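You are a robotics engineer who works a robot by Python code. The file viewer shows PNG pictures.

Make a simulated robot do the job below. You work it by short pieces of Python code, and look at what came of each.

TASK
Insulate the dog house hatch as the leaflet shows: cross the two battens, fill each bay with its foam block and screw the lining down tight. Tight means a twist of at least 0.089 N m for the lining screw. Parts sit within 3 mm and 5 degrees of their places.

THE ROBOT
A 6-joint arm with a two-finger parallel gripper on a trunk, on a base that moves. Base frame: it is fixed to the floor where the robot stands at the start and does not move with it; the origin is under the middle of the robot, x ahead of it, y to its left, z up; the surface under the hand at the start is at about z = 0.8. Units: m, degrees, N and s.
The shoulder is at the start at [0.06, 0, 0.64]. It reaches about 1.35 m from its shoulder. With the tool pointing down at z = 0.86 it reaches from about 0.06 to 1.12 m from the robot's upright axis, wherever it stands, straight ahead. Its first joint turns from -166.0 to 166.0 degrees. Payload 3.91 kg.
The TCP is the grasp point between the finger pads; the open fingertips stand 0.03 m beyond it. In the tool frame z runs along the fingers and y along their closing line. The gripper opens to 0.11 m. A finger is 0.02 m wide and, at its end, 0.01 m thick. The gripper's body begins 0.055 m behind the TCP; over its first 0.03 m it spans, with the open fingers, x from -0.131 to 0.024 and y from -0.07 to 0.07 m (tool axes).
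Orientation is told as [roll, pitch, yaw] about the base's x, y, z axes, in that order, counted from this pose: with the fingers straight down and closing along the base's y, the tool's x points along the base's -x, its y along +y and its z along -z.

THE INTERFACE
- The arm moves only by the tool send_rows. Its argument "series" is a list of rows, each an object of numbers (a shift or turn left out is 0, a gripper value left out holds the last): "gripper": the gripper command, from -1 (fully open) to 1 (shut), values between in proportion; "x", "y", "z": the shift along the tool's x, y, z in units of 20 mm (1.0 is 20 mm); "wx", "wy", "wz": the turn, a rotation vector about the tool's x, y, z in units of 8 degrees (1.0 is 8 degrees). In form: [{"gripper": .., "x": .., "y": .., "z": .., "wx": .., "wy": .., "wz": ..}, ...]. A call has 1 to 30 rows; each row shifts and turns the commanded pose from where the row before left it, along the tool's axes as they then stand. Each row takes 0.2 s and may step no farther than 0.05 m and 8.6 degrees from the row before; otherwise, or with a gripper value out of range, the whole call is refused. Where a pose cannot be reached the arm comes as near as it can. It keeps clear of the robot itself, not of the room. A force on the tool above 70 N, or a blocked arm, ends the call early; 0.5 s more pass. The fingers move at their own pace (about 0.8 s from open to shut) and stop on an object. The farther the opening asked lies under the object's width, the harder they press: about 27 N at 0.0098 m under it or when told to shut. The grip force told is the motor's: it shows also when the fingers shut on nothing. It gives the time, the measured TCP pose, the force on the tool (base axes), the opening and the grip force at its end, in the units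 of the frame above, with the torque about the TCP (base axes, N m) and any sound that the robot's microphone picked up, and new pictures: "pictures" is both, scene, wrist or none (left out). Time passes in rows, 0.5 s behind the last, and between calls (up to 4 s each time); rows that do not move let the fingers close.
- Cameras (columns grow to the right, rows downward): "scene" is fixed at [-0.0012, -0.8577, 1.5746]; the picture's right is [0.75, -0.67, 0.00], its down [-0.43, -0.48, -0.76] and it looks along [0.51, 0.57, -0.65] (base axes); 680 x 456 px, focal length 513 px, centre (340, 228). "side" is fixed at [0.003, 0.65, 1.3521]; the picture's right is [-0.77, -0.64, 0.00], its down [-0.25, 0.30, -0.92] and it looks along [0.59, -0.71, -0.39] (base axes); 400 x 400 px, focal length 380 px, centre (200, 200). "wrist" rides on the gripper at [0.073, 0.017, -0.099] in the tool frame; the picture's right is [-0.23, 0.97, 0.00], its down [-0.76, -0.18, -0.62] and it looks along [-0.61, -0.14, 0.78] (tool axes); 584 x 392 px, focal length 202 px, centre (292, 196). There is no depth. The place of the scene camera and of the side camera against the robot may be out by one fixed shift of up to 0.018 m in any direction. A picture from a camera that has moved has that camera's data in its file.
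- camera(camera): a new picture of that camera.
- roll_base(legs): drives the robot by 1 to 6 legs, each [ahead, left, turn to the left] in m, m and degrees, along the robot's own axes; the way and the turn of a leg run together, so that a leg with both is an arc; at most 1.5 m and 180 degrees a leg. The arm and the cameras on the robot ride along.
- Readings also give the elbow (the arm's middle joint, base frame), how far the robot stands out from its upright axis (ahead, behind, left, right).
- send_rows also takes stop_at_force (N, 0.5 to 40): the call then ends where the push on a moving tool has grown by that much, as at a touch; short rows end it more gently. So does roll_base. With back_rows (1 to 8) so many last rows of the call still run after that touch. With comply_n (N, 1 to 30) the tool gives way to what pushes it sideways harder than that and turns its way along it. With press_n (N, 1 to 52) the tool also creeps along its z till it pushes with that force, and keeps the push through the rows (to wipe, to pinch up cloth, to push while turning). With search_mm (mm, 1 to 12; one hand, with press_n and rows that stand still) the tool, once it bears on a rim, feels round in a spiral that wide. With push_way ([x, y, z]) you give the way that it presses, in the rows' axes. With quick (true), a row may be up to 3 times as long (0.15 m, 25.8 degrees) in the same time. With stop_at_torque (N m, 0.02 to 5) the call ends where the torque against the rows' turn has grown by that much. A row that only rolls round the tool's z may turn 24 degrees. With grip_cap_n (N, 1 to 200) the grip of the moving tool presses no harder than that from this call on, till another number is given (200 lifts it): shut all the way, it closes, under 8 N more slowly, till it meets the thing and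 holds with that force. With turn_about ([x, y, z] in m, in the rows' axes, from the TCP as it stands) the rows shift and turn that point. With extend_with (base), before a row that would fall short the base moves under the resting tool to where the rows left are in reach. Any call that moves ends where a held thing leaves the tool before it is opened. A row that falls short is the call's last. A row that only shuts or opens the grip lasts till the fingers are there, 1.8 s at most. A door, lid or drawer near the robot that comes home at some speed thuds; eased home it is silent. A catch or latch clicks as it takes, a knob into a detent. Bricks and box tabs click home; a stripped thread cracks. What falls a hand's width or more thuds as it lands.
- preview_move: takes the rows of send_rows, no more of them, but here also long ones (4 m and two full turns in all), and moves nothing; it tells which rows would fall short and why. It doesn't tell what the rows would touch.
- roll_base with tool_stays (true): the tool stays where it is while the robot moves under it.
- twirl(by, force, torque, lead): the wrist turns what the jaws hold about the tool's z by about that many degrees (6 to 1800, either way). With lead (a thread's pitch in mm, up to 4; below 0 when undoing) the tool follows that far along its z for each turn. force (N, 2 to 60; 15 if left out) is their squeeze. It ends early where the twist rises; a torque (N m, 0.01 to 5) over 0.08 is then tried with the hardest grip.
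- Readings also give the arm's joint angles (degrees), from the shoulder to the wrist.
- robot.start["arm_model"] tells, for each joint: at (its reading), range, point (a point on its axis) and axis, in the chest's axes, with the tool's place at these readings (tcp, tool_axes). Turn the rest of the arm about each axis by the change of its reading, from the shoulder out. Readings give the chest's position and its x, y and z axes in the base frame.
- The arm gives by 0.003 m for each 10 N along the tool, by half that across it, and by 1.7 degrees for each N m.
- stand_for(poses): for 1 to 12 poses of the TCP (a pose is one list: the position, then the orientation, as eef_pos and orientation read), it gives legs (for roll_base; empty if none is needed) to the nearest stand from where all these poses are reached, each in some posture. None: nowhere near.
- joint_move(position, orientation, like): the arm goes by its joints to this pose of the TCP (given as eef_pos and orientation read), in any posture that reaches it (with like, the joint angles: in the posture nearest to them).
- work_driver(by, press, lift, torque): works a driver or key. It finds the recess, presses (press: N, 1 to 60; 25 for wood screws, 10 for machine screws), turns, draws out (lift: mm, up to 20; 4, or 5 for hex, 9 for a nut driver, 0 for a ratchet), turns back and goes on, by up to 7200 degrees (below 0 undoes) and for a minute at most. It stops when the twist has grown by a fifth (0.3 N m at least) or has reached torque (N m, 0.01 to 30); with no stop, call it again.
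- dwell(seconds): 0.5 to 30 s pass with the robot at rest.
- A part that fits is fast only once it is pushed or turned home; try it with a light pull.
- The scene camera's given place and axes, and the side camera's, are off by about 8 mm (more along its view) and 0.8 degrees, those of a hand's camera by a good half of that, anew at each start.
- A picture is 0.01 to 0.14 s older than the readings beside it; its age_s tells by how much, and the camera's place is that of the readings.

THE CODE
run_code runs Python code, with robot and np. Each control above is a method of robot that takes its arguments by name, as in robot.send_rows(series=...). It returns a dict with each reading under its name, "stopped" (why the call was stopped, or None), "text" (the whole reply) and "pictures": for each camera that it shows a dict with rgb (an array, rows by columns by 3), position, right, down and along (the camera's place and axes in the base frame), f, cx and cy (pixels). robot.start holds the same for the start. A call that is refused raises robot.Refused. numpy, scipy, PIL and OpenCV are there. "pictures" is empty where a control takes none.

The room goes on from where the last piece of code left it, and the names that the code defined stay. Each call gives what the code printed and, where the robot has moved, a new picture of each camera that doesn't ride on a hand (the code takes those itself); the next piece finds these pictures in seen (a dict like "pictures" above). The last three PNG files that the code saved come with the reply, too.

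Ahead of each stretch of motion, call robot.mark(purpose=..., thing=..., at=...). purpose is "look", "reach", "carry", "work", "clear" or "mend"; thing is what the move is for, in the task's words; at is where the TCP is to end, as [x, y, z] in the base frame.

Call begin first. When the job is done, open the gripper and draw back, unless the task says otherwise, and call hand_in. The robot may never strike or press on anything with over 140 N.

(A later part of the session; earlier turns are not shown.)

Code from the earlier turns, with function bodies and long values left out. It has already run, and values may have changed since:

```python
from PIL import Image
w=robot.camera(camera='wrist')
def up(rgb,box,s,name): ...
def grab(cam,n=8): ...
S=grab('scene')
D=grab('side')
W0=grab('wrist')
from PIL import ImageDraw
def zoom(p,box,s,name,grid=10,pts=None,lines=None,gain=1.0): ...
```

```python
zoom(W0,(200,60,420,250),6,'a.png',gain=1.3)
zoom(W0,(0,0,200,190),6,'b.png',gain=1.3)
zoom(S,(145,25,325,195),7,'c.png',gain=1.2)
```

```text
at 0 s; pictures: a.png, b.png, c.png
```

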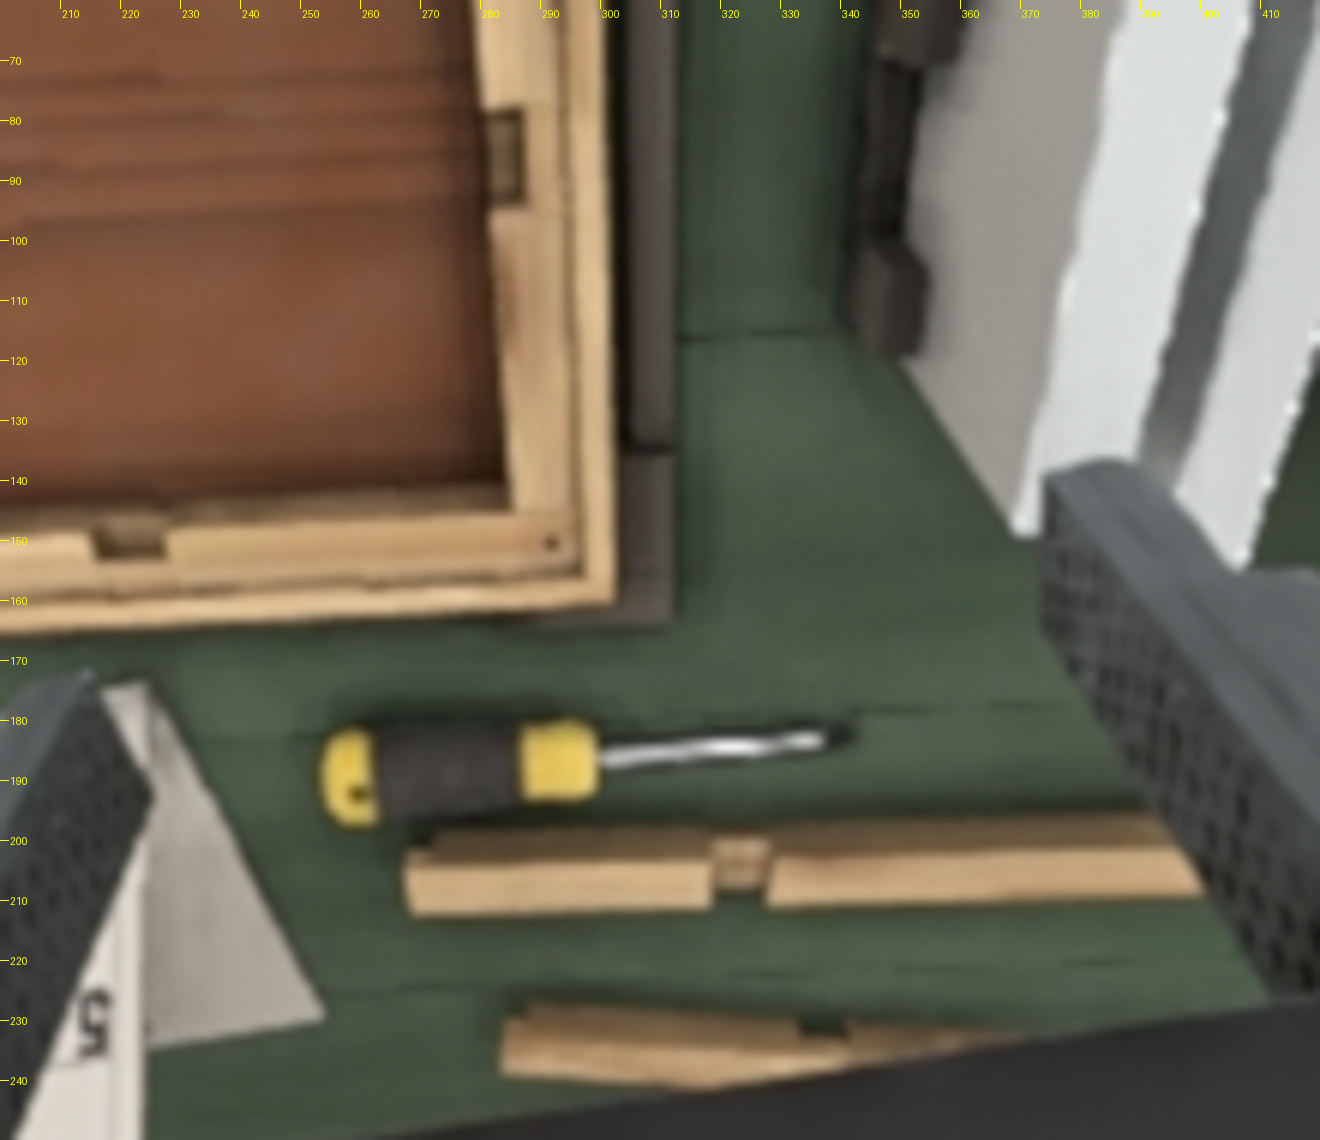

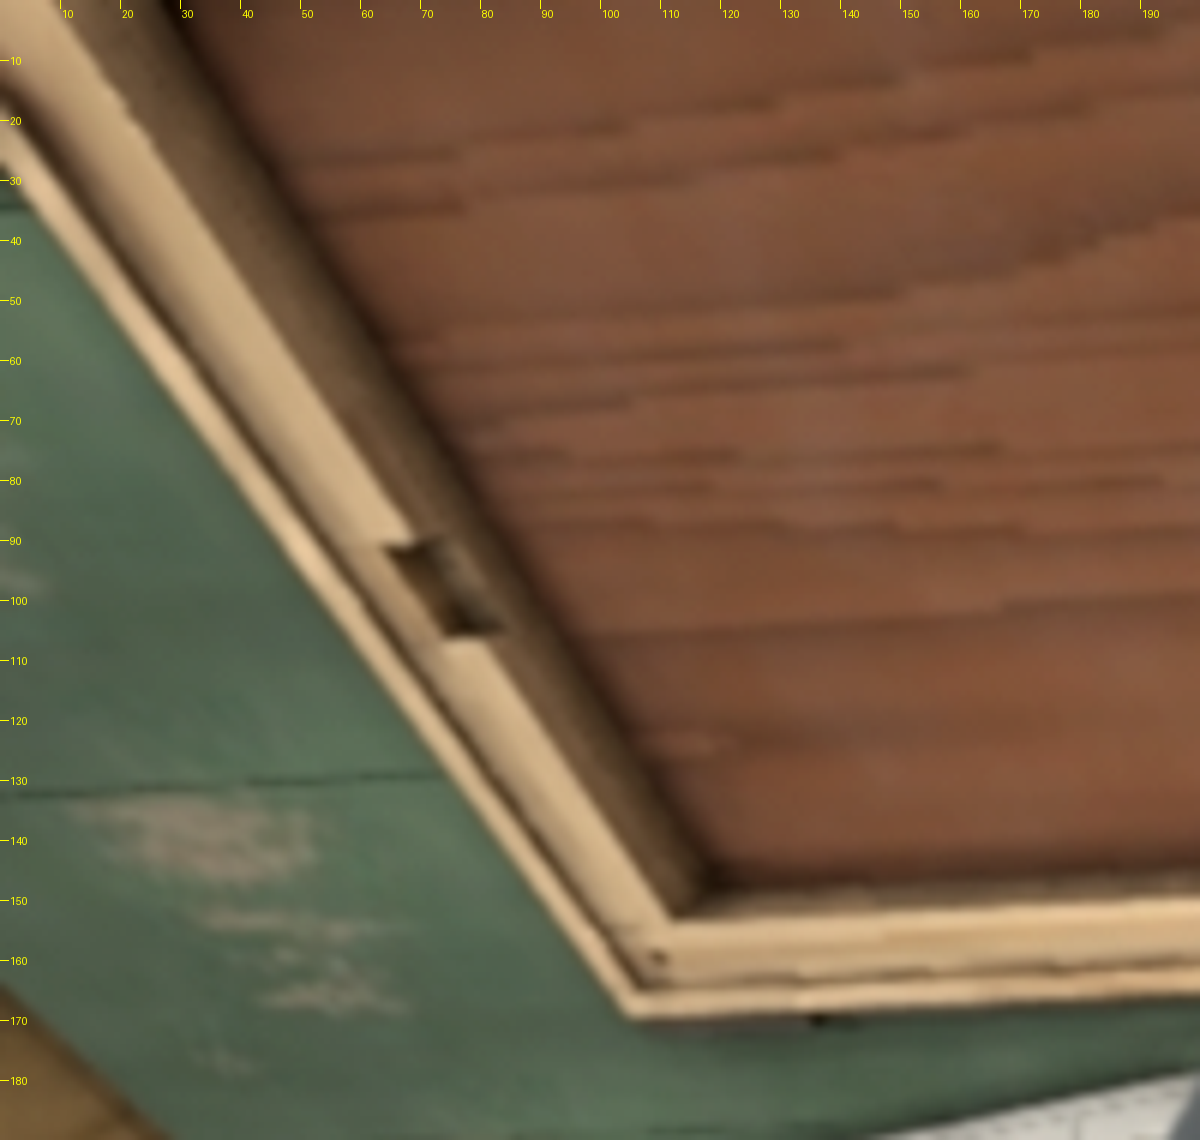

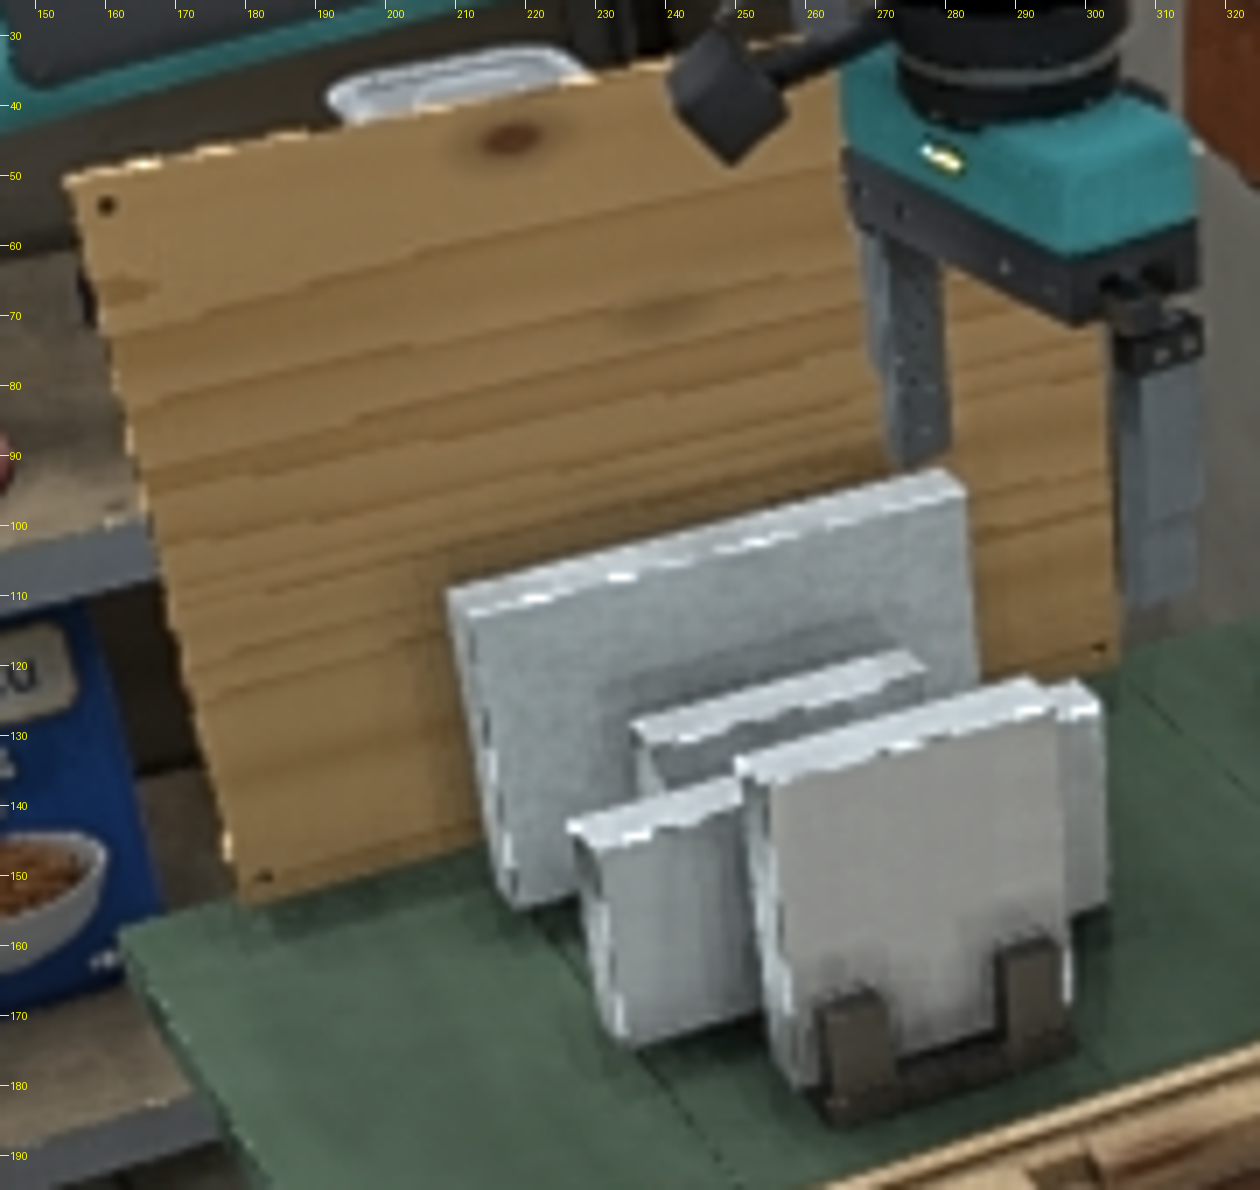

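```python
from scipy.spatial.transform import Rotation as Rot
from scipy.optimize import least_squares
np.set_printoptions(precision=4,suppress=True,linewidth=160)
def camR(p):
    M=np.array([p['right'],p['down'],p['along']]).T
    u,_,vt=np.linalg.svd(M); return u@vt
class Cam:
    def __init__(s,R,t,f,cx,cy): s.R=R;s.t=np.array(t,float);s.f=f;s.cx=cx;s.cy=cy
    def proj(s,P):
        q=(np.asarray(P,float)-s.t)@s.R
        return np.stack([s.cx+s.f*q[...,0]/q[...,2],s.cy+s.f*q[...,1]/q[...,2]],-1)
    def ray(s,uv):
        d=s.R@np.array([(uv[0]-s.cx)/s.f,(uv[1]-s.cy)/s.f,1]); return d/np.linalg.norm(d)
    def onz(s,uv,z):
        d=s.ray(uv); return s.t+d*(z-s.t[2])/d[2]
    def onplane(s,uv,p0,n):
        d=s.ray(uv); return s.t+d*((np.array(p0)-s.t)@n)/(d@n)
def mk(p,c=np.zeros(6)):
    R=camR(p)
    return Cam(R@Rot.from_rotvec(c[3:6]).as_matrix(),p['position']+R@c[:3],p['f'],p['cx'],p['cy'])
def tri(obs):
    A=np.zeros((3,3));b=np.zeros(3)
    for c,uv in obs:
        d=c.ray(uv);M=np.eye(3)-np.outer(d,d);A+=M;b+=M@c.t
    P=np.linalg.solve(A,b)
    return P,[np.round(c.proj(P)-uv,1) for c,uv in obs]
# frame model: cx,cy,yaw, zl(ledge), ai,bi (inner half), ao,bo (outer half), rim h, ah,bh (holes), depth, un (notch u), vn(notch v), nw(notch width), nd
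FN=['cx','cy','yaw','zl','ai','bi','ao','bo','rim','ah','bh','depth','un','vn','nw','nd']
def fpts(F):
    cx,cy,yaw,zl,ai,bi,ao,bo,rim,ah,bh,dep,un,vn,nw,nd=F
    L={}
    for n,(a,b) in dict(NL=(-1,1),FL=(1,1),NR=(-1,-1),FR=(1,-1)).items():
        L['o'+n]=(a*ao,b*bo,rim);L['h'+n]=(a*ah,b*bh,0);L['i'+n]=(a*ai,b*bi,0);L['b'+n]=(a*ai,b*bi,-dep)
    for n,b in (('L',1),('R',-1)):
        for m,a in (('n',-1),('f',1)):
            L['n'+n+m]=(un+a*nw/2,b*bi,0);L['k'+n+m]=(un+a*nw/2,b*(bi+nd),0)
    for n,a in (('N',-1),('F',1)):
        for m,b in (('r',-1),('l',1)):
            L['n'+n+m]=(a*ai,vn+b*nw/2,0);L['k'+n+m]=(a*(ai+nd),vn+b*nw/2,0)
    R=Rot.from_euler('z',yaw).as_matrix()
    return {k:R@np.array(v)+[cx,cy,zl] for k,v in L.items()}
oS=dict(oNL=(225.7,206.9),oFL=(337.7,169.7),oNR=(307.9,326.0),oFR=(438.7,266.2),hNL=(236.8,210.2),hFL=(335.1,177.2),hNR=(311.4,316.7),hFR=(425.1,265.7),
 iNL=(243.3,211.4),iFL=(333.7,181.2),iNR=(314.3,310.0),iFR=(417.2,264.5),bNL=(249.7,218.2),bFL=(333.7,189.0),nLn=(293.2,194.7),nLf=(302.2,191.6),kLn=(290.8,191.7),kLf=(299.8,188.7),
 nNl=(263.2,240.3),nNr=(268.4,246.7),kNl=(259.2,241.6),kNr=(263.8,248.2),nRn=(371.8,284.7),nRf=(381.9,280.0))
oD=dict(oFR=(258.4,195.8),oNR=(333.9,226.2),oNL=(238.8,275.6),hNL=(238.8,271.4),hFR=(258.1,199.6),iFR=(259.2,202.8),iNR=(318.6,227.3),iNL=(238.7,267.6),iFL=(180.6,232.0),bFR=(258.8,209.4),
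 nLf=(199.2,243.4),nLn=(205.2,247.2),nNl=(269.2,252.8),nNr=(275.0,249.3))
oW=dict(oFL=(302.3,160.4),oFR=(104.8,169.6),hFL=(291.9,150.5),hFR=(109.7,159.5),iFL=(285.3,145.2),iFR=(111.7,153.3),nLn=(280.3,78.2),nLf=(281.5,94.7),kLn=(287.3,77.7),kLf=(287.8,94.4),
 nRn=(68.8,90.5),nRf=(79.6,106.2),kRn=(63.3,90.8),kRf=(74,106.6),nFr=(214.7,148.7),nFl=(227.5,148.2),kFr=(216,153.7),kFl=(228.2,153.3))
for k in oS:
    ob=[(mk(p),o[k]) for p,o in((S,oS),(D,oD),(W0,oW)) if k in o]
    if len(ob)>1: print(k,*tri(ob))
```

```text
oNL [0.4189 0.0147 0.8424] [array([-1.6,  2.3]), array([-1.9, -2. ])]
oFL [ 0.6986 -0.053   0.8537] [array([-3.2,  2.2]), array([-0.6,  5.1])]
oNR [ 0.3453 -0.3787  0.8401] [array([-1.4,  1.8]), array([-1.1, -0.9])]
oFR [ 0.6332 -0.4379  0.8439] [array([-2.6,  2.2]), array([ 1.6, -1. ]), array([4.5, 3.7])]
hNL [ 0.4338 -0.007   0.837 ] [array([-1.7,  2.5]), array([-2. , -2.1])]
hFL [ 0.6761 -0.0683  0.8497] [array([-3.4,  2.1]), array([-0.7,  5.3])]
hFR [ 0.6185 -0.4152  0.8397] [array([-2.5,  1.7]), array([ 2. , -0.7]), array([4.9, 4.4])]
iNL [ 0.443  -0.0204  0.8369] [array([-1.6,  2.3]), array([-1.8, -2. ])]
iFL [ 0.671  -0.0716  0.8369] [array([-2.6,  3.8]), array([ 1.7, -1.4]), array([3.6, 5.5])]
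iNR [ 0.3811 -0.3536  0.8345] [array([-1.2,  1.7]), array([-1. , -0.9])]
iFR [ 0.608  -0.4023  0.8376] [array([-3. ,  2.7]), array([ 1.6, -1.4]), array([5.2, 4.1])]
nLn [ 0.5611 -0.0503  0.839 ] [array([-2.8,  3.5]), array([ 1.9, -2.3]), array([5.1, 6.8])]
nLf [ 0.5848 -0.0546  0.8391] [array([-2.8,  3.5]), array([ 2.2, -2. ]), array([4.9, 7. ])]
kLn [ 0.5565 -0.0477  0.8568] [array([-3.1,  0.8]), array([-1.3,  5.7])]
kLf [ 0.5789 -0.0525  0.8565] [array([-3.3,  1.1]), array([-1.3,  5.8])]
nNl [ 0.421  -0.1309  0.8355] [array([-1.5,  2.1]), array([-1.5, -1.5])]
nNr [ 0.4174 -0.1554  0.8361] [array([-1.5,  2. ]), array([-1.4, -1.4])]
nRn [ 0.4963 -0.3839  0.8458] [array([-3.1,  1.6]), array([0.7, 4.7])]
nRf [ 0.5194 -0.3882  0.8456] [array([-3.1,  1.8]), array([0.5, 4.6])]
at 0 s; pictures: none, as the robot has not moved
```

```python
zoom(W0,(330,0,584,230),5,'a.png',gain=1.1)
zoom(D,(90,190,200,360),7,'b.png',gain=1.3)
zoom(D,(130,70,250,190),9,'c.png',gain=1.4)
```

```text
at 0 s; pictures: a.png, b.png, c.png
```

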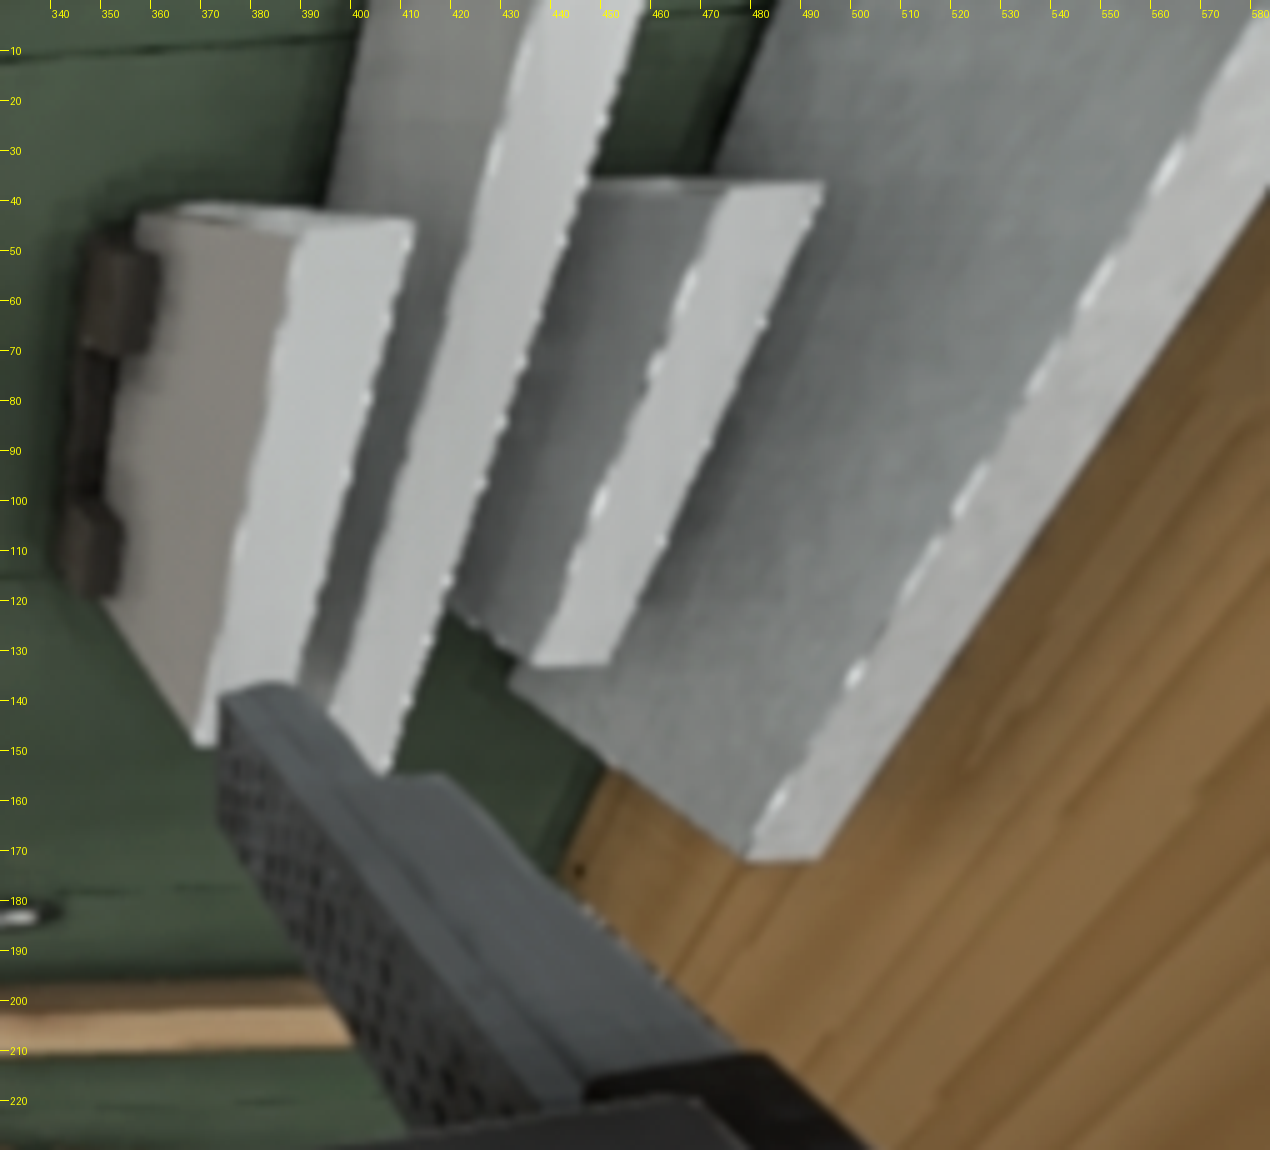

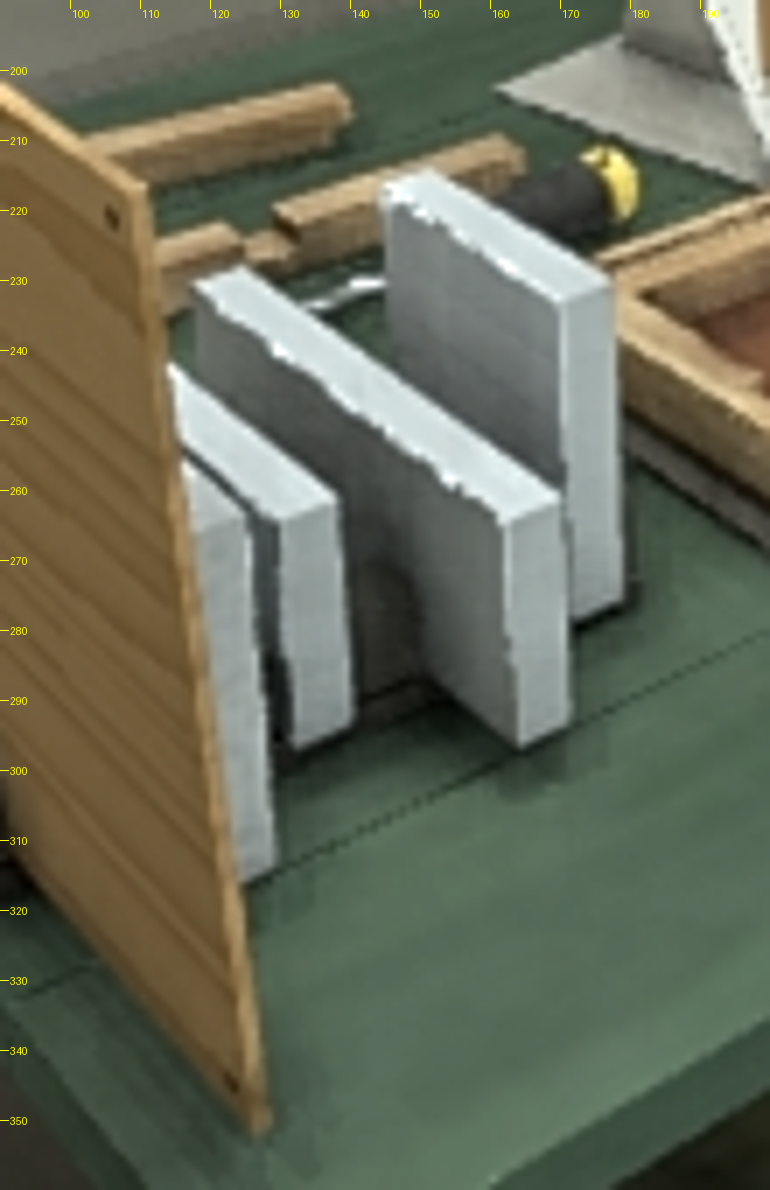

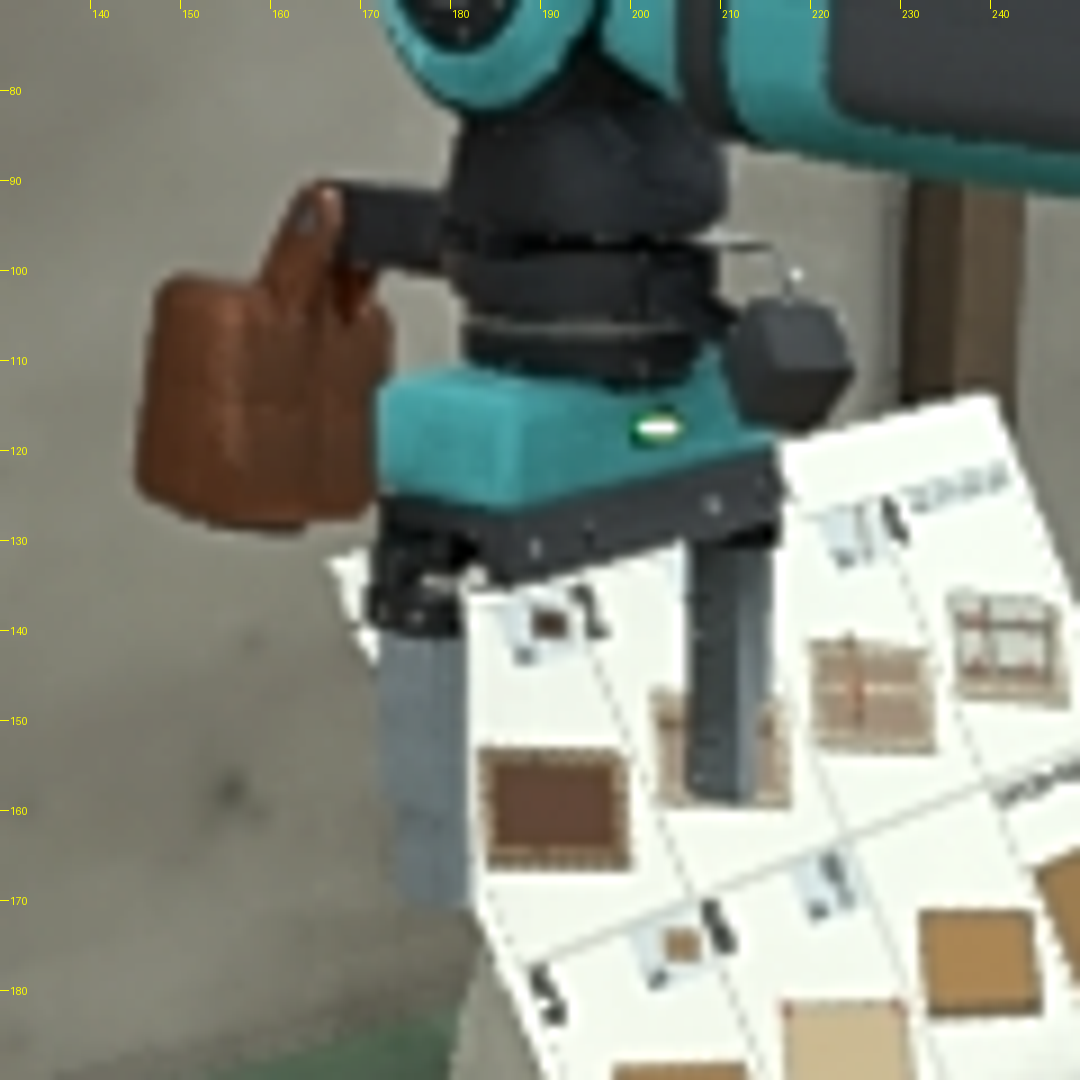

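```python
R0=np.diag([-1.,1,-1])
def Rof(o): return Rot.from_euler('xyz',o,degrees=True).as_matrix()@R0
def oof(R): return Rot.from_matrix(R@R0.T).as_euler('xyz',degrees=True)
T0p=np.array(robot.start['eef_pos']);T0R=Rof(robot.start['orientation'])
for nm,p in(('S',S),('D',D),('W',W0)):
    for y in(.055,-.055,.065,-.065):
        print(nm,y,[mk(p).proj(T0p+T0R@[x,y,.03]).round(1) for x in(.01,-.01)])
# free points
fS=dict(f1a=(249.7,133.5),f1b=(254.3,137.5),f1c=(296.3,126.0),f1d=(291.8,121.5),f2a=(225.6,142.7),f2b=(230.2,146.6),f2c=(302.2,125.5),f2d=(298.6,121.9),f2e=(234.8,174.9),
 f3a=(234.8,128.0),f3b=(238.5,131.8),f3c=(277.4,120.8),f3d=(273.8,117.2),f4a=(208.6,109.4),f4b=(212.0,113.3),f4c=(283.0,95.5),f4d=(279.6,91.7),f4e=(218.8,155.2),
 lhNT=(160.2,54.2),lhNB=(182.7,150.2),lhFB=(302.0,117.4),tNL=(161.7,158.3),
 b1n=(396.8,176.3),b1f=(405.1,173.5),b1a=(365.8,149.2),b1b=(373.6,146.6),b1c=(371.6,154.0),b1d=(378.6,150.9),b1Ln=(328.4,116.2),b1Lf=(335.6,113.8),b2Ln=(379.7,114.9),b2Lf=(387.0,112.9),
 tip=(345.4,153.7),dh=(385.1,180.7),s1=(372.5,359.2),s2=(350.4,369.7),s3=(387.2,378.2),s4=(364.8,390.4),sbNL=(331.4,370.9),sbNR=(360.0,413.0),sbFR=(406.5,387.2))
fD=dict(f1a=(170.3,233.3),f1b=(177.4,229.8),f1c=(151.0,214.0),f1d=(144.2,217.0),f2a=(162.3,264.6),f2b=(169.9,260.6),f2c=(124.6,227.8),f2d=(117.4,230.8),f2e=(171.6,293.4),
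 f3a=(130.0,264.4),f3b=(138.2,260.8),f4b=(124.9,263.6),f4e=(129.4,313.8),lhNT=(106.0,220.9),lhNB=(123.3,344.8),tNL=(127.5,377.7),s1=(337.3,208.6),s3=(344.3,204.9),s2=(349.6,213.0),s4=(356.7,209.4))
fW=dict(f1a=(413.0,44.0),f1b=(390.0,46.2),f1c=(368.3,149.2),f2d=(407.6,155.0),f3a=(494.8,36.3),f3b=(476.2,37.6),f3c=(436.2,133.0),f3d=(451.5,132.6),f4c=(478.6,172.2),f4d=(494.2,171.7),lhFB=(445.8,174.1),
 b1n=(267.3,204.5),b1f=(268.5,212.4),b1a=(328.3,203.3),b1b=(327.6,211.0),b1c=(318.7,203.5),b1d=(318.4,211.2),tip=(342.3,182.3),dh=(259.7,192.2))
kn=[('W',(.01,.055,.03),(373.8,139.2)),('W',(-.01,.055,.03),(373.3,163.5)),('W',(.01,-.055,.03),(214.8,172.5)),('W',(-.01,-.055,.03),(225.3,192.5)),
    ('S',(.01,.055,.03),(273.5,91.3)),('S',(-.01,.055,.03),(280.7,89.5)),('S',(.01,-.065,.03),(307,112.3)),('S',(-.01,-.065,.03),(315.8,109.5)),
    ('D',(-.01,.065,.03),(173.5,170)),('D',(-.01,-.055,.03),(206.3,158)),('D',(.01,-.055,.03),(212.3,159.3))]
PP=dict(S=S,D=D,W=W0); FO=dict(S=fS,D=fD,W=fW); OO=dict(S=oS,D=oD,W=oW)
keys=[k for k in fS if k in fD or k in fW]
X0=np.array([tri([(mk(PP[c]),FO[c][k]) for c in 'SDW' if k in FO[c]])[0] for k in keys])
F0=np.array([.525,-.21,-.2,.837,.115,.17,.145,.2,.005,.128,.183,.024,.02,.04,.022,.01])
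def res(x,verbose=False):
    cs={c:mk(PP[c],x[6*i:6*i+6]) for i,c in enumerate('SDW')}
    F=fpts(x[18:34]);X=x[34:].reshape(-1,3);r=[]
    for c in 'SDW':
        for k,uv in OO[c].items():
            e=cs[c].proj(F[k])-uv;r+=list(e/.4)
            if verbose and abs(e).max()>.8: print(c,k,e)
        for k,P in zip(keys,X):
            if k in FO[c]:
                e=cs[c].proj(P)-FO[c][k];r+=list(e/.5)
                if verbose and abs(e).max()>.8: print(c,k,e)
    for c,q,uv in kn:
        e=cs[c].proj(T0p+T0R@q)-uv;r+=list(e/1.0)
        if verbose: print(c,q,e)
    r+=list(x[0:3]/.014)+list(x[3:6]/.012)+list(x[6:9]/.014)+list(x[9:12]/.012)+list(x[12:15]/.004)+list(x[15:18]/.008)
    return np.array(r)
sol=least_squares(res,np.r_[np.zeros(18),F0,X0.ravel()],loss='soft_l1',x_scale=.01)
x=sol.x;res(x,True)
print(x[:18].reshape(3,6));print(dict(zip(FN,x[18:34].round(4))))
F=x[18:34].copy();Rt=Rot.from_euler('z',F[2]).as_matrix()
def loc(P): return Rt.T@(np.asarray(P)-[F[0],F[1],0])
for k,P in zip(keys,x[34:].reshape(-1,3)): print(k,P,loc(P))
CS,CD,CW0=[mk(PP[c],x[6*i:6*i+6]) for i,c in enumerate('SDW')]
```

```text
S 0.055 [array([269.4, 101.7]), array([276.8,  98.9])]
S -0.055 [array([300.9, 120. ]), array([308.4, 116.9])]
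S 0.065 [array([266.7, 100.1]), array([274.1,  97.3])]
S -0.065 [array([303.9, 121.8]), array([311.5, 118.6])]
D 0.055 [array([188.6, 171.3]), array([182.3, 169.6])]
D -0.055 [array([216.9, 160.7]), array([210.8, 159.3])]
D 0.065 [array([185.8, 172.4]), array([179.5, 170.6])]
D -0.065 [array([219.2, 159.9]), array([213.1, 158.4])]
W 0.055 [array([369.4, 139.5]), array([369.3, 165.1])]
W -0.055 [array([217.9, 171.6]), array([229.1, 192.2])]
W 0.065 [array([384.9, 136.2]), array([383.5, 162.3])]
W -0.065 [array([205.7, 174.1]), array([217.7, 194.4])]
S bNL [-5.082  1.538]
S f2d [-2.8765  0.0661]
D hFR [0.531  0.8523]
W f2d [-0.0076  2.7377]
W (0.01, 0.055, 0.03) [-0.3087 -1.7019]
W (-0.01, 0.055, 0.03) [-0.2775  0.8381]
W (0.01, -0.055, 0.03) [-0.1563 -0.9211]
W (-0.01, -0.055, 0.03) [1.3435 0.5186]
S (0.01, 0.055, 0.03) [0.0509 0.4954]
S (-0.01, 0.055, 0.03) [ 0.3279 -0.3701]
S (0.01, -0.065, 0.03) [ 0.9845 -0.2869]
S (-0.01, -0.065, 0.03) [-0.1827 -0.5176]
D (-0.01, 0.065, 0.03) [ 0.4248 -0.6248]
D (-0.01, -0.055, 0.03) [-0.3027 -0.0328]
D (0.01, -0.055, 0.03) [-0.1838  0.1792]
[[-0.0018  0.0116  0.0025 -0.0064 -0.0039 -0.0118]
 [ 0.0105 -0.0024  0.0099 -0.0049  0.0026 -0.0045]
 [-0.0004 -0.0014  0.0065 -0.0052  0.0013  0.0032]]
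{'cx': np.float64(0.5171), 'cy': np.float64(-0.2206), 'yaw': np.float64(-0.1808), 'zl': np.float64(0.83), 'ai': np.float64(0.1189), 'bi': np.float64(0.1686), 'ao': np.float64(0.1491), 'bo': np.float64(0.199), 'rim': np.float64(0.0056), 'ah': np.float64(0.1305), 'bh': np.float64(0.1801), 'depth': np.float64(0.0244), 'un': np.float64(0.02), 'vn': np.float64(0.045), 'nw': np.float64(0.0238), 'nd': np.float64(0.0105)}
f1a [0.5428 0.0881 0.936 ] [-0.0303  0.3084  0.936 ]
f1b [0.5395 0.066  0.9366] [-0.0295  0.286   0.9366]
f1c [0.649  0.0455 0.9357] [0.0818 0.2855 0.9357]
f1d [0.6519 0.0682 0.9364] [0.0807 0.3083 0.9364]
f2a [0.5074 0.1502 0.8968] [-0.0762  0.363   0.8968]
f2b [0.5065 0.1276 0.8964] [-0.0731  0.3407  0.8964]
f2c [0.7016 0.0922 0.8979] [0.1253 0.3409 0.8979]
f2d [0.6991 0.1166 0.8986] [0.1184 0.3644 0.8986]
f2e [0.5056 0.1276 0.8104] [-0.0739  0.3405  0.8104]
f3a [0.5623 0.1944 0.897 ] [-0.0302  0.4164  0.897 ]
f3b [0.5587 0.174  0.8974] [-0.0301  0.3957  0.8974]
f3c [0.666  0.1522 0.899 ] [0.0794 0.3935 0.899 ]
f3d [0.6701 0.1735 0.8994] [0.0797 0.4152 0.8994]
f4b [0.5255 0.2357 0.9348] [-0.0738  0.4504  0.9348]
f4c [0.7256 0.2044 0.9323] [0.1287 0.4556 0.9323]
f4d [0.7278 0.2237 0.9351] [0.1273 0.475  0.9351]
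f4e [0.5245 0.236  0.8105] [-0.0749  0.4505  0.8105]
lhNT [0.4589 0.3159 1.0812] [-0.1537  0.5173  1.0812]
lhNB [0.4574 0.3072 0.8199] [-0.1537  0.5085  0.8199]
lhFB [0.8104 0.2385 0.8221] [0.2059 0.5044 0.8221]
tNL [0.4084 0.3401 0.7996] [-0.2077  0.5321  0.7996]
b1n [ 0.8041 -0.1574  0.8232] [0.2709 0.1139 0.8232]
b1f [ 0.8293 -0.1623  0.8232] [0.2966 0.1135 0.8232]
b1a [ 0.8319 -0.0149  0.8245] [0.2727 0.259  0.8245]
b1b [ 0.8563 -0.0197  0.8249] [0.2975 0.2587 0.8249]
b1c [ 0.832  -0.0374  0.8198] [0.2768 0.2369 0.8198]
b1d [ 0.8538 -0.0417  0.8228] [0.2991 0.2366 0.8228]
tip [0.7926 0.0244 0.8068] [0.227  0.2905 0.8068]
dh [ 0.759  -0.1598  0.8315] [0.227  0.1033 0.8315]
s1 [ 0.3735 -0.5162  0.8367] [-0.0881 -0.3165  0.8367]
s2 [ 0.3311 -0.5076  0.8376] [-0.1313 -0.3157  0.8376]
s3 [ 0.366  -0.5584  0.8373] [-0.0879 -0.3594  0.8373]
s4 [ 0.3232 -0.5507  0.837 ] [-0.1314 -0.3595  0.837 ]
at 0 s; pictures: none, as the robot has not moved
```

```python
import time
def wor(q): return Rt@np.asarray(q,float)+[F[0],F[1],0]
for k in ['b1n','b1f','b1a','b1b','b1c','b1d','b1Ln','b1Lf','b2Ln','b2Lf']:
    print(k,loc(CS.onz(fS[k],.824)), loc(CW0.onz(fW[k],.824)) if k in fW else '')
print('b2 right end',loc(CW0.onz((283.7,233.8),.824)),loc(CW0.onz((283.3,238.9),.824)),'notch',loc(CW0.onz((333,230),.80)),loc(CW0.onz((341.5,230.3),.80)), loc(CS.onz((393.8,137),.8)),loc(CS.onz((398.2,141.5),.8)))
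for a,b in(((391,212),(202,216)),((547,315),(267,183)),((636,173),(240,114)),((447,91),(166.5,132.5))):
    P,e=tri([(CS,a),(CD,b)]);print('leaflet',loc(P),e)
print('leaflet foot',loc(CW0.onz((254,229.7),.8)))
for uv in((10,231),(127.5,377.7),(391,221),(268,178)): print('table',loc(CD.onz(uv,.8)))
print('table',loc(CS.onz((380,98),.8)),loc(CS.onz((659,293),.8)))
for uv in((303.3,346.3),(451.3,276.3),(215.7,212)): print('fixture',loc(CS.onz(uv,.812)))
print(tri([(CS,(303.3,346.3)),(CD,(342.8,233.2))]),tri([(CS,(215.7,212)),(CD,(239,291))]))
print('orange',[T0R.T@(tri([(CS,a),(CD,b)])[0]-T0p) for a,b in (((330,36),(158,114)),((249,39),(217.5,110)))])
# kinematics
AM=robot.start['arm_model'];J=[0,1,3,4,5,6]
def fk(q,full=False):
    R=np.eye(3);t=np.zeros(3);pts=[]
    for i in J:
        a=np.array(AM['axis'][i]);a/=np.linalg.norm(a);p=np.array(AM['point'][i])
        pts.append(R@p+t)
        Ri=Rot.from_rotvec(a*np.radians(q[i]-AM['at'][i])).as_matrix()
        t=R@(p-Ri@p)+t;R=R@Ri
    P=R@np.array(AM['tcp'])+t;RR=R@np.array(AM['tool_axes']).T
    return (P,RR,np.array(pts)) if full else (P,RR)
last=robot.start
def chest(): return np.array(last['chest position']),np.array(last['chest axes']).T
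def ik(p,R,q0,ch=None):
    cp,cR=ch or chest();pl=cR.T@(p-cp);Rl=cR.T@R
    def f(z):
        q=np.zeros(7);q[J]=z;P,RR=fk(q)
        return np.r_[(P-pl)*5,Rot.from_matrix(RR.T@Rl).as_rotvec(),(z-np.array(q0)[J])*1e-6]
    s=least_squares(f,np.array(q0,float)[J]);q=np.zeros(7);q[J]=s.x
    return q,np.linalg.norm(s.fun[:6])
print(ik(T0p,T0R,last['joint angles']))
print(robot.preview_move(series=[dict(x=1,wz=1)]*3))
```

```text
b1n [0.2704 0.1131 0.824 ] [0.27  0.114 0.824]
b1f [0.2958 0.1125 0.824 ] [0.296  0.1137 0.824 ]
b1a [0.2723 0.2592 0.824 ] [0.2738 0.2591 0.824 ]
b1b [0.2979 0.2596 0.824 ] [0.2988 0.2589 0.824 ]
b1c [0.2727 0.2313 0.824 ] [0.2732 0.2364 0.824 ]
b1d [0.2974 0.2347 0.824 ] [0.2983 0.2364 0.824 ]
b1Ln [0.276  0.4687 0.824 ] 
b1Lf [0.302  0.4707 0.824 ] 
b2Ln [0.4124 0.3989 0.824 ] 
b2Lf [0.4383 0.3982 0.824 ] 
b2 right end [0.3776 0.1449 0.824 ] [0.399  0.1421 0.824 ] notch [0.3966 0.2832 0.8   ] [0.3992 0.3075 0.8   ] [0.3999 0.3056 0.8   ] [0.3963 0.279  0.8   ]
leaflet [0.1917 0.0222 0.807 ] [array([ 0.5, -1. ]), array([0.5, 0.6])]
leaflet [ 0.2671 -0.3845  0.805 ] [array([ 0.1, -0.1]), array([0. , 0.1])]
leaflet [ 0.4127 -0.3591  1.0649] [array([-0.1,  0.3]), array([-0.1, -0.1])]
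leaflet [0.3388 0.0527 1.0631] [array([ 0.1, -0.2]), array([0.1, 0.1])]
leaflet foot [0.3837 0.0591 0.8   ]
table [0.4989 0.5338 0.8   ]
table [-0.2077  0.5323  0.8   ]
table [-0.2116 -0.4423  0.8   ]
table [ 0.3132 -0.4444  0.8   ]
table [0.5033 0.5288 0.8   ] [ 0.509  -0.4568  0.8   ]
fixture [-0.1685 -0.2178  0.812 ]
fixture [ 0.1706 -0.2179  0.812 ]
fixture [-0.1683  0.2214  0.812 ]
(array([ 0.311 , -0.4059,  0.8139]), [array([-0.1,  0.2]), array([-0.1, -0.1])]) (array([0.3897, 0.0249, 0.8137]), [array([-0.2,  0.2]), array([-0.2, -0.2])])
orange [array([-0.113 ,  0.0092, -0.0766]), array([ 0.079 ,  0.0183, -0.1119])]
(array([ 4.7023, -6.8102,  0.    , 95.056 ,  0.0009, 91.7558, -4.7002]), np.float64(9.707821817175767e-10))
{'stopped': None, 'text': 'every row is in reach', 'every row is in reach': '', 'pictures': {}}
at 0 s; pictures: scene, side
```

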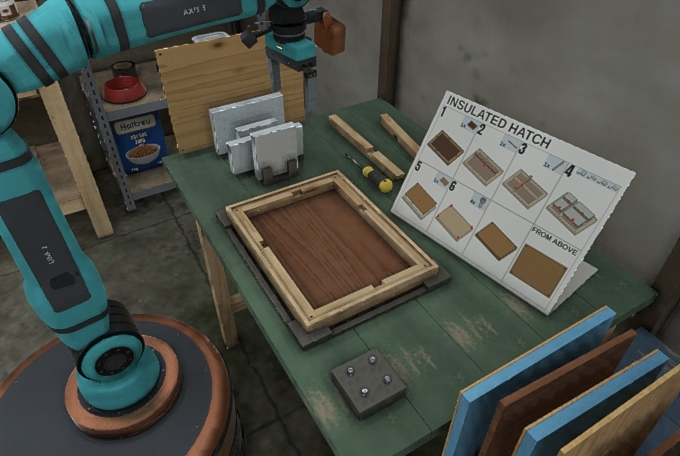

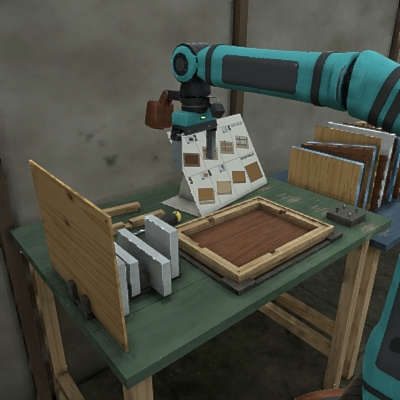

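```python
from scipy.spatial.transform import Slerp
def Rz(d): return Rot.from_euler('z',d,degrees=True).as_matrix()
def Ry(d): return Rot.from_euler('y',d,degrees=True).as_matrix()
def Rx(d): return Rot.from_euler('x',d,degrees=True).as_matrix()
def down(yaw): return Rz(yaw)@R0      # table-frame orientation
def G(w): return float(np.clip(1-w/.055,-1,1))
def cur():
    return loc(last['eef_pos']),Rt.T@Rof(last['orientation'])
def show(r):
    p,R=cur()
    print('stop:',r['stopped'],'| t',r['time'],'| uvz',p,'rpy',oof(R).round(2),'| F',(Rt.T@r['ft_force']).round(1),'T',(Rt.T@r['wrist_torque']).round(3),'| w',r['gripper_width'],r['finger_force'],'| q',r['joint angles'])
    known=('time','eef_pos','orientation','ft_force','wrist_torque','gripper_width','finger_force','joint angles','elbow','robot x','stands out','chest')
    for l in r['text'].split('\n'):
        if not l.startswith(known): print('   >',l)
def dense(wps,rad=.04,n=40):
    # wps: list of (p,R); rounded corners; returns fine samples
    ps=[np.array(w[0],float) for w in wps];Rs=[w[1] for w in wps]
    seg=[max(np.linalg.norm(ps[i+1]-ps[i]),Rot.from_matrix(Rs[i].T@Rs[i+1]).magnitude()*.3,1e-6) for i in range(len(ps)-1)]
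    s=np.r_[0,np.cumsum(seg)];sl=Slerp(s,Rot.from_matrix(Rs))
    def at(t):
        t=min(max(t,0),s[-1]);return np.array([np.interp(t,s,[p[k] for p in ps]) for k in range(3)]),sl(t)
    def mix(a,b,f): return a[0]*(1-f)+b[0]*f,a[1]*Rot.from_rotvec((a[1].inv()*b[1]).as_rotvec()*f)
    out=[]
    for t in np.linspace(0,s[-1],n*len(seg)+60):
        q=at(t)
        for i in range(1,len(ps)-1):
            r=min(rad,seg[i-1]*.5,seg[i]*.5)
            if abs(t-s[i])<r:
                f=(t-s[i]+r)/(2*r);a,b,c=at(s[i]-r),at(s[i]),at(s[i]+r)
                q=mix(mix(a,b,f),mix(b,c,f),f)
        out.append(q)
    return out
def timed(ds,v=.04,w=7.5,ease=(True,True),nmin=1):
    c=[0]
    for a,b in zip(ds[:-1],ds[1:]):
        c.append(c[-1]+max(np.linalg.norm(a[0]-b[0])/v,np.degrees((a[1].inv()*b[1]).magnitude())/w,1e-9))
    c=np.array(c);L=c[-1]
    n=max(nmin,int(np.ceil(L)))
    while True:
        sp=np.ones(n)
        for k,f in enumerate((.35,.7)):
            if ease[0] and k<n: sp[k]=min(sp[k],f)
            if ease[1] and k<n: sp[n-1-k]=min(sp[n-1-k],f)
        if sp.sum()>=L: break
        n+=1
    ts=np.cumsum(sp)/sp.sum()*L
    sl=Slerp(c,Rot.concatenate([d[1] for d in ds]));P=np.array([d[0] for d in ds])
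    return [(np.array([np.interp(t,c,P[:,k]) for k in range(3)]),sl(min(t,L)).as_matrix()) for t in ts]
def torows(start,poses,grip=None):
    p,R=start;rows=[]
    for i,(q,Q) in enumerate(poses):
        d=R.T@(q-p)/.02;w=np.degrees(Rot.from_matrix(R.T@Q).as_rotvec())/8
        r=dict(zip(('x','y','z','wx','wy','wz'),[round(float(a),5) for a in np.r_[d,w]]))
        if grip is not None:
            g=grip(i,len(poses)) if callable(grip) else grip
            if g is not None: r['gripper']=g
        rows.append(r);p,R=q,Q
    return rows
def plan(wps,start=None,rad=.04,**k):
    start=start or cur()
    return timed(dense([start]+list(wps),rad),**k)
def send(rows,**k):
    global last
    r=robot.send_rows(series=rows,**k);last=r;show(r);return r
def run(poses,grip=None,start=None,**k):
    rows=torows(start or cur(),poses,grip)
    nch=int(np.ceil(len(rows)/30));m=int(np.ceil(len(rows)/nch))
    for i in range(0,len(rows),m):
        r=send(rows[i:i+m],**k)
        if r['stopped']: break
    return r
def mark(purpose,thing,p): robot.mark(purpose=purpose,thing=thing,at=[round(float(a),4) for a in wor(p)])
def boxpts(lo,hi,st=.012):
    ax=[np.linspace(a,b,max(2,int((b-a)/st)+2)) for a,b in zip(lo,hi)]
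    g=np.stack(np.meshgrid(*ax,indexing='ij'),-1).reshape(-1,3)
    return g[((np.abs(g-lo)<1e-9)|(np.abs(g-hi)<1e-9)).any(1)]
def handpts(w):
    return dict(tip=np.vstack([boxpts((-.01,w/2,0),(.01,w/2+.01,.03),.005),boxpts((-.01,-w/2-.01,0),(.01,-w/2,.03),.005)]),
      fing=np.vstack([boxpts((-.011,w/2,-.055),(.011,w/2+.016,0),.006),boxpts((-.011,-w/2-.016,-.055),(.011,-w/2,0),.006)]),
      body=boxpts((-.026,-.07,-.105),(.024,.07,-.055)),orange=boxpts((-.131,-.04,-.14),(-.05,.04,-.055)),cam=boxpts((.055,-.005,-.135),(.102,.042,-.088)),wrist=boxpts((-.05,-.05,-.26),(.05,.05,-.105),.02))
OB=dict(table=((-.21,-.45,.76),(.505,.533,.80)),fix=((-.169,-.219,.8),(.169,.219,.814)),wN=((-.149,-.199,.8),(-.119,.199,.8356)),wF=((.119,-.199,.8),(.149,.199,.8356)),wL=((-.149,.1686,.8),(.149,.199,.8356)),wR=((-.149,-.199,.8),(.149,-.1686,.8356)),
 f1=((-.031,.285,.8),(.082,.309,.937)),f2=((-.076,.34,.8),(.126,.364,.898)),f3=((-.031,.394,.8),(.081,.417,.898)),f4=((-.075,.45,.8),(.128,.475,.937)),lin=((-.166,.503,.8),(.218,.52,1.093)),
 drv=((.21,.088,.8),(.244,.2,.834)),drv2=((.223,.2,.8),(.231,.292,.815)),b1=((.27,.113,.8),(.302,.47,.824)),b2=((.377,.142,.8),(.439,.4,.824)),blk=((-.155,-.383,.8),(-.065,-.293,.84)),rack=((-.02,.27,.8),(.07,.53,.81)))
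LF=np.array([[.1917,.0222,.807],[.2671,-.3845,.805],[.4127,-.3591,1.0649],[.3388,.0527,1.0631]])
LFp=np.array([(LF[0]*(1-a)+LF[1]*a)*(1-b)+(LF[3]*(1-a)+LF[2]*a)*b for a in np.linspace(0,1,42) for b in np.linspace(0,1,30)])
from scipy.spatial import cKDTree
LFt=cKDTree(LFp)
def clear(poses,w=.05,held=None,skip=(),lim=.02):
    H=handpts(w)
    if held is not None: H['held']=held
    res={}
    for i,(p,R) in enumerate(poses):
        for hn,h in H.items():
            P=h@R.T+p
            for on,(lo,hi) in OB.items():
                if on in skip: continue
                e=np.maximum(lo-P,P-hi);d=np.where(e.max(1)>0,np.linalg.norm(np.maximum(e,0),axis=1),e.max(1)).min()
                if d<res.get((hn,on),(lim,))[0]: res[(hn,on)]=(round(float(d),4),i)
            d=LFt.query(P)[0].min()
            if d<res.get((hn,'leaf'),(lim*1.5,))[0]: res[(hn,'leaf')]=(round(float(d),4),i)
    print(len(poses),'rows; near:',res)
def joints(poses,q=None,every=3,ch=None):
    q=last['joint angles'] if q is None else q
    mx=0
    for i,(p,R) in enumerate(poses):
        q1,e=ik(wor(p),Rt@R,q,ch);mx=max(mx,abs(q1-q).max());q=q1
        if every and (i%every==0 or i==len(poses)-1): print(i,q.round(0),round(e,4))
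    print('max step',round(mx,1));return q
VIEWS=[]
def wshot(n=10):
    p=grab('wrist',n);p['tp']=np.array(last['eef_pos']);p['tR']=Rof(last['orientation']);p['q']=last['joint angles'];p['w']=last['gripper_width'];VIEWS.append(p);return p
W0['tp']=T0p;W0['tR']=T0R;VIEWS.append(W0)
pg=(np.array([.2862,.2915,.915]),down(-90.96))
ps=plan([(np.array([.25,.27,1.0]),down(-75)),pg],rad=.08)
clear(ps);joints(ps,every=0)
mark('reach','long batten',pg[0])
r=run(ps,grip=G(.05))
W1=wshot();zoom(W1,(0,0,584,392),2.4,'a.png',grid=20)
for p in VIEWS: print(p['tR'].T@(p['position']-p['tp']),(p['tR'].T@camR(p)).T.ravel())
```

```text
16 rows; near: {}
max step 7.8
stop: None | t 4.5 | uvz [0.2848 0.2907 0.9162] rpy [  0.1   -0.2  -90.94] | F [-0.3 -0.9  0. ] T [ 0.021 -0.006  0.02 ] | w 0.0504 0.1 | q [-1.0, 19.2, 0.0, 81.9, -0.1, 78.7, 102.3]
   > joints allow a turn about the tool's z of: [70.0, -270.0]
[ 0.0751  0.0176 -0.0991] [-0.2289  0.9734  0.0031 -0.7607 -0.1769 -0.6246 -0.6074 -0.1453  0.781 ]
[ 0.073   0.0174 -0.0983] [-0.2264  0.974   0.0035 -0.764  -0.1754 -0.6209 -0.6041 -0.1432  0.7839]
at 4 s; pictures: scene, side, a.png
```

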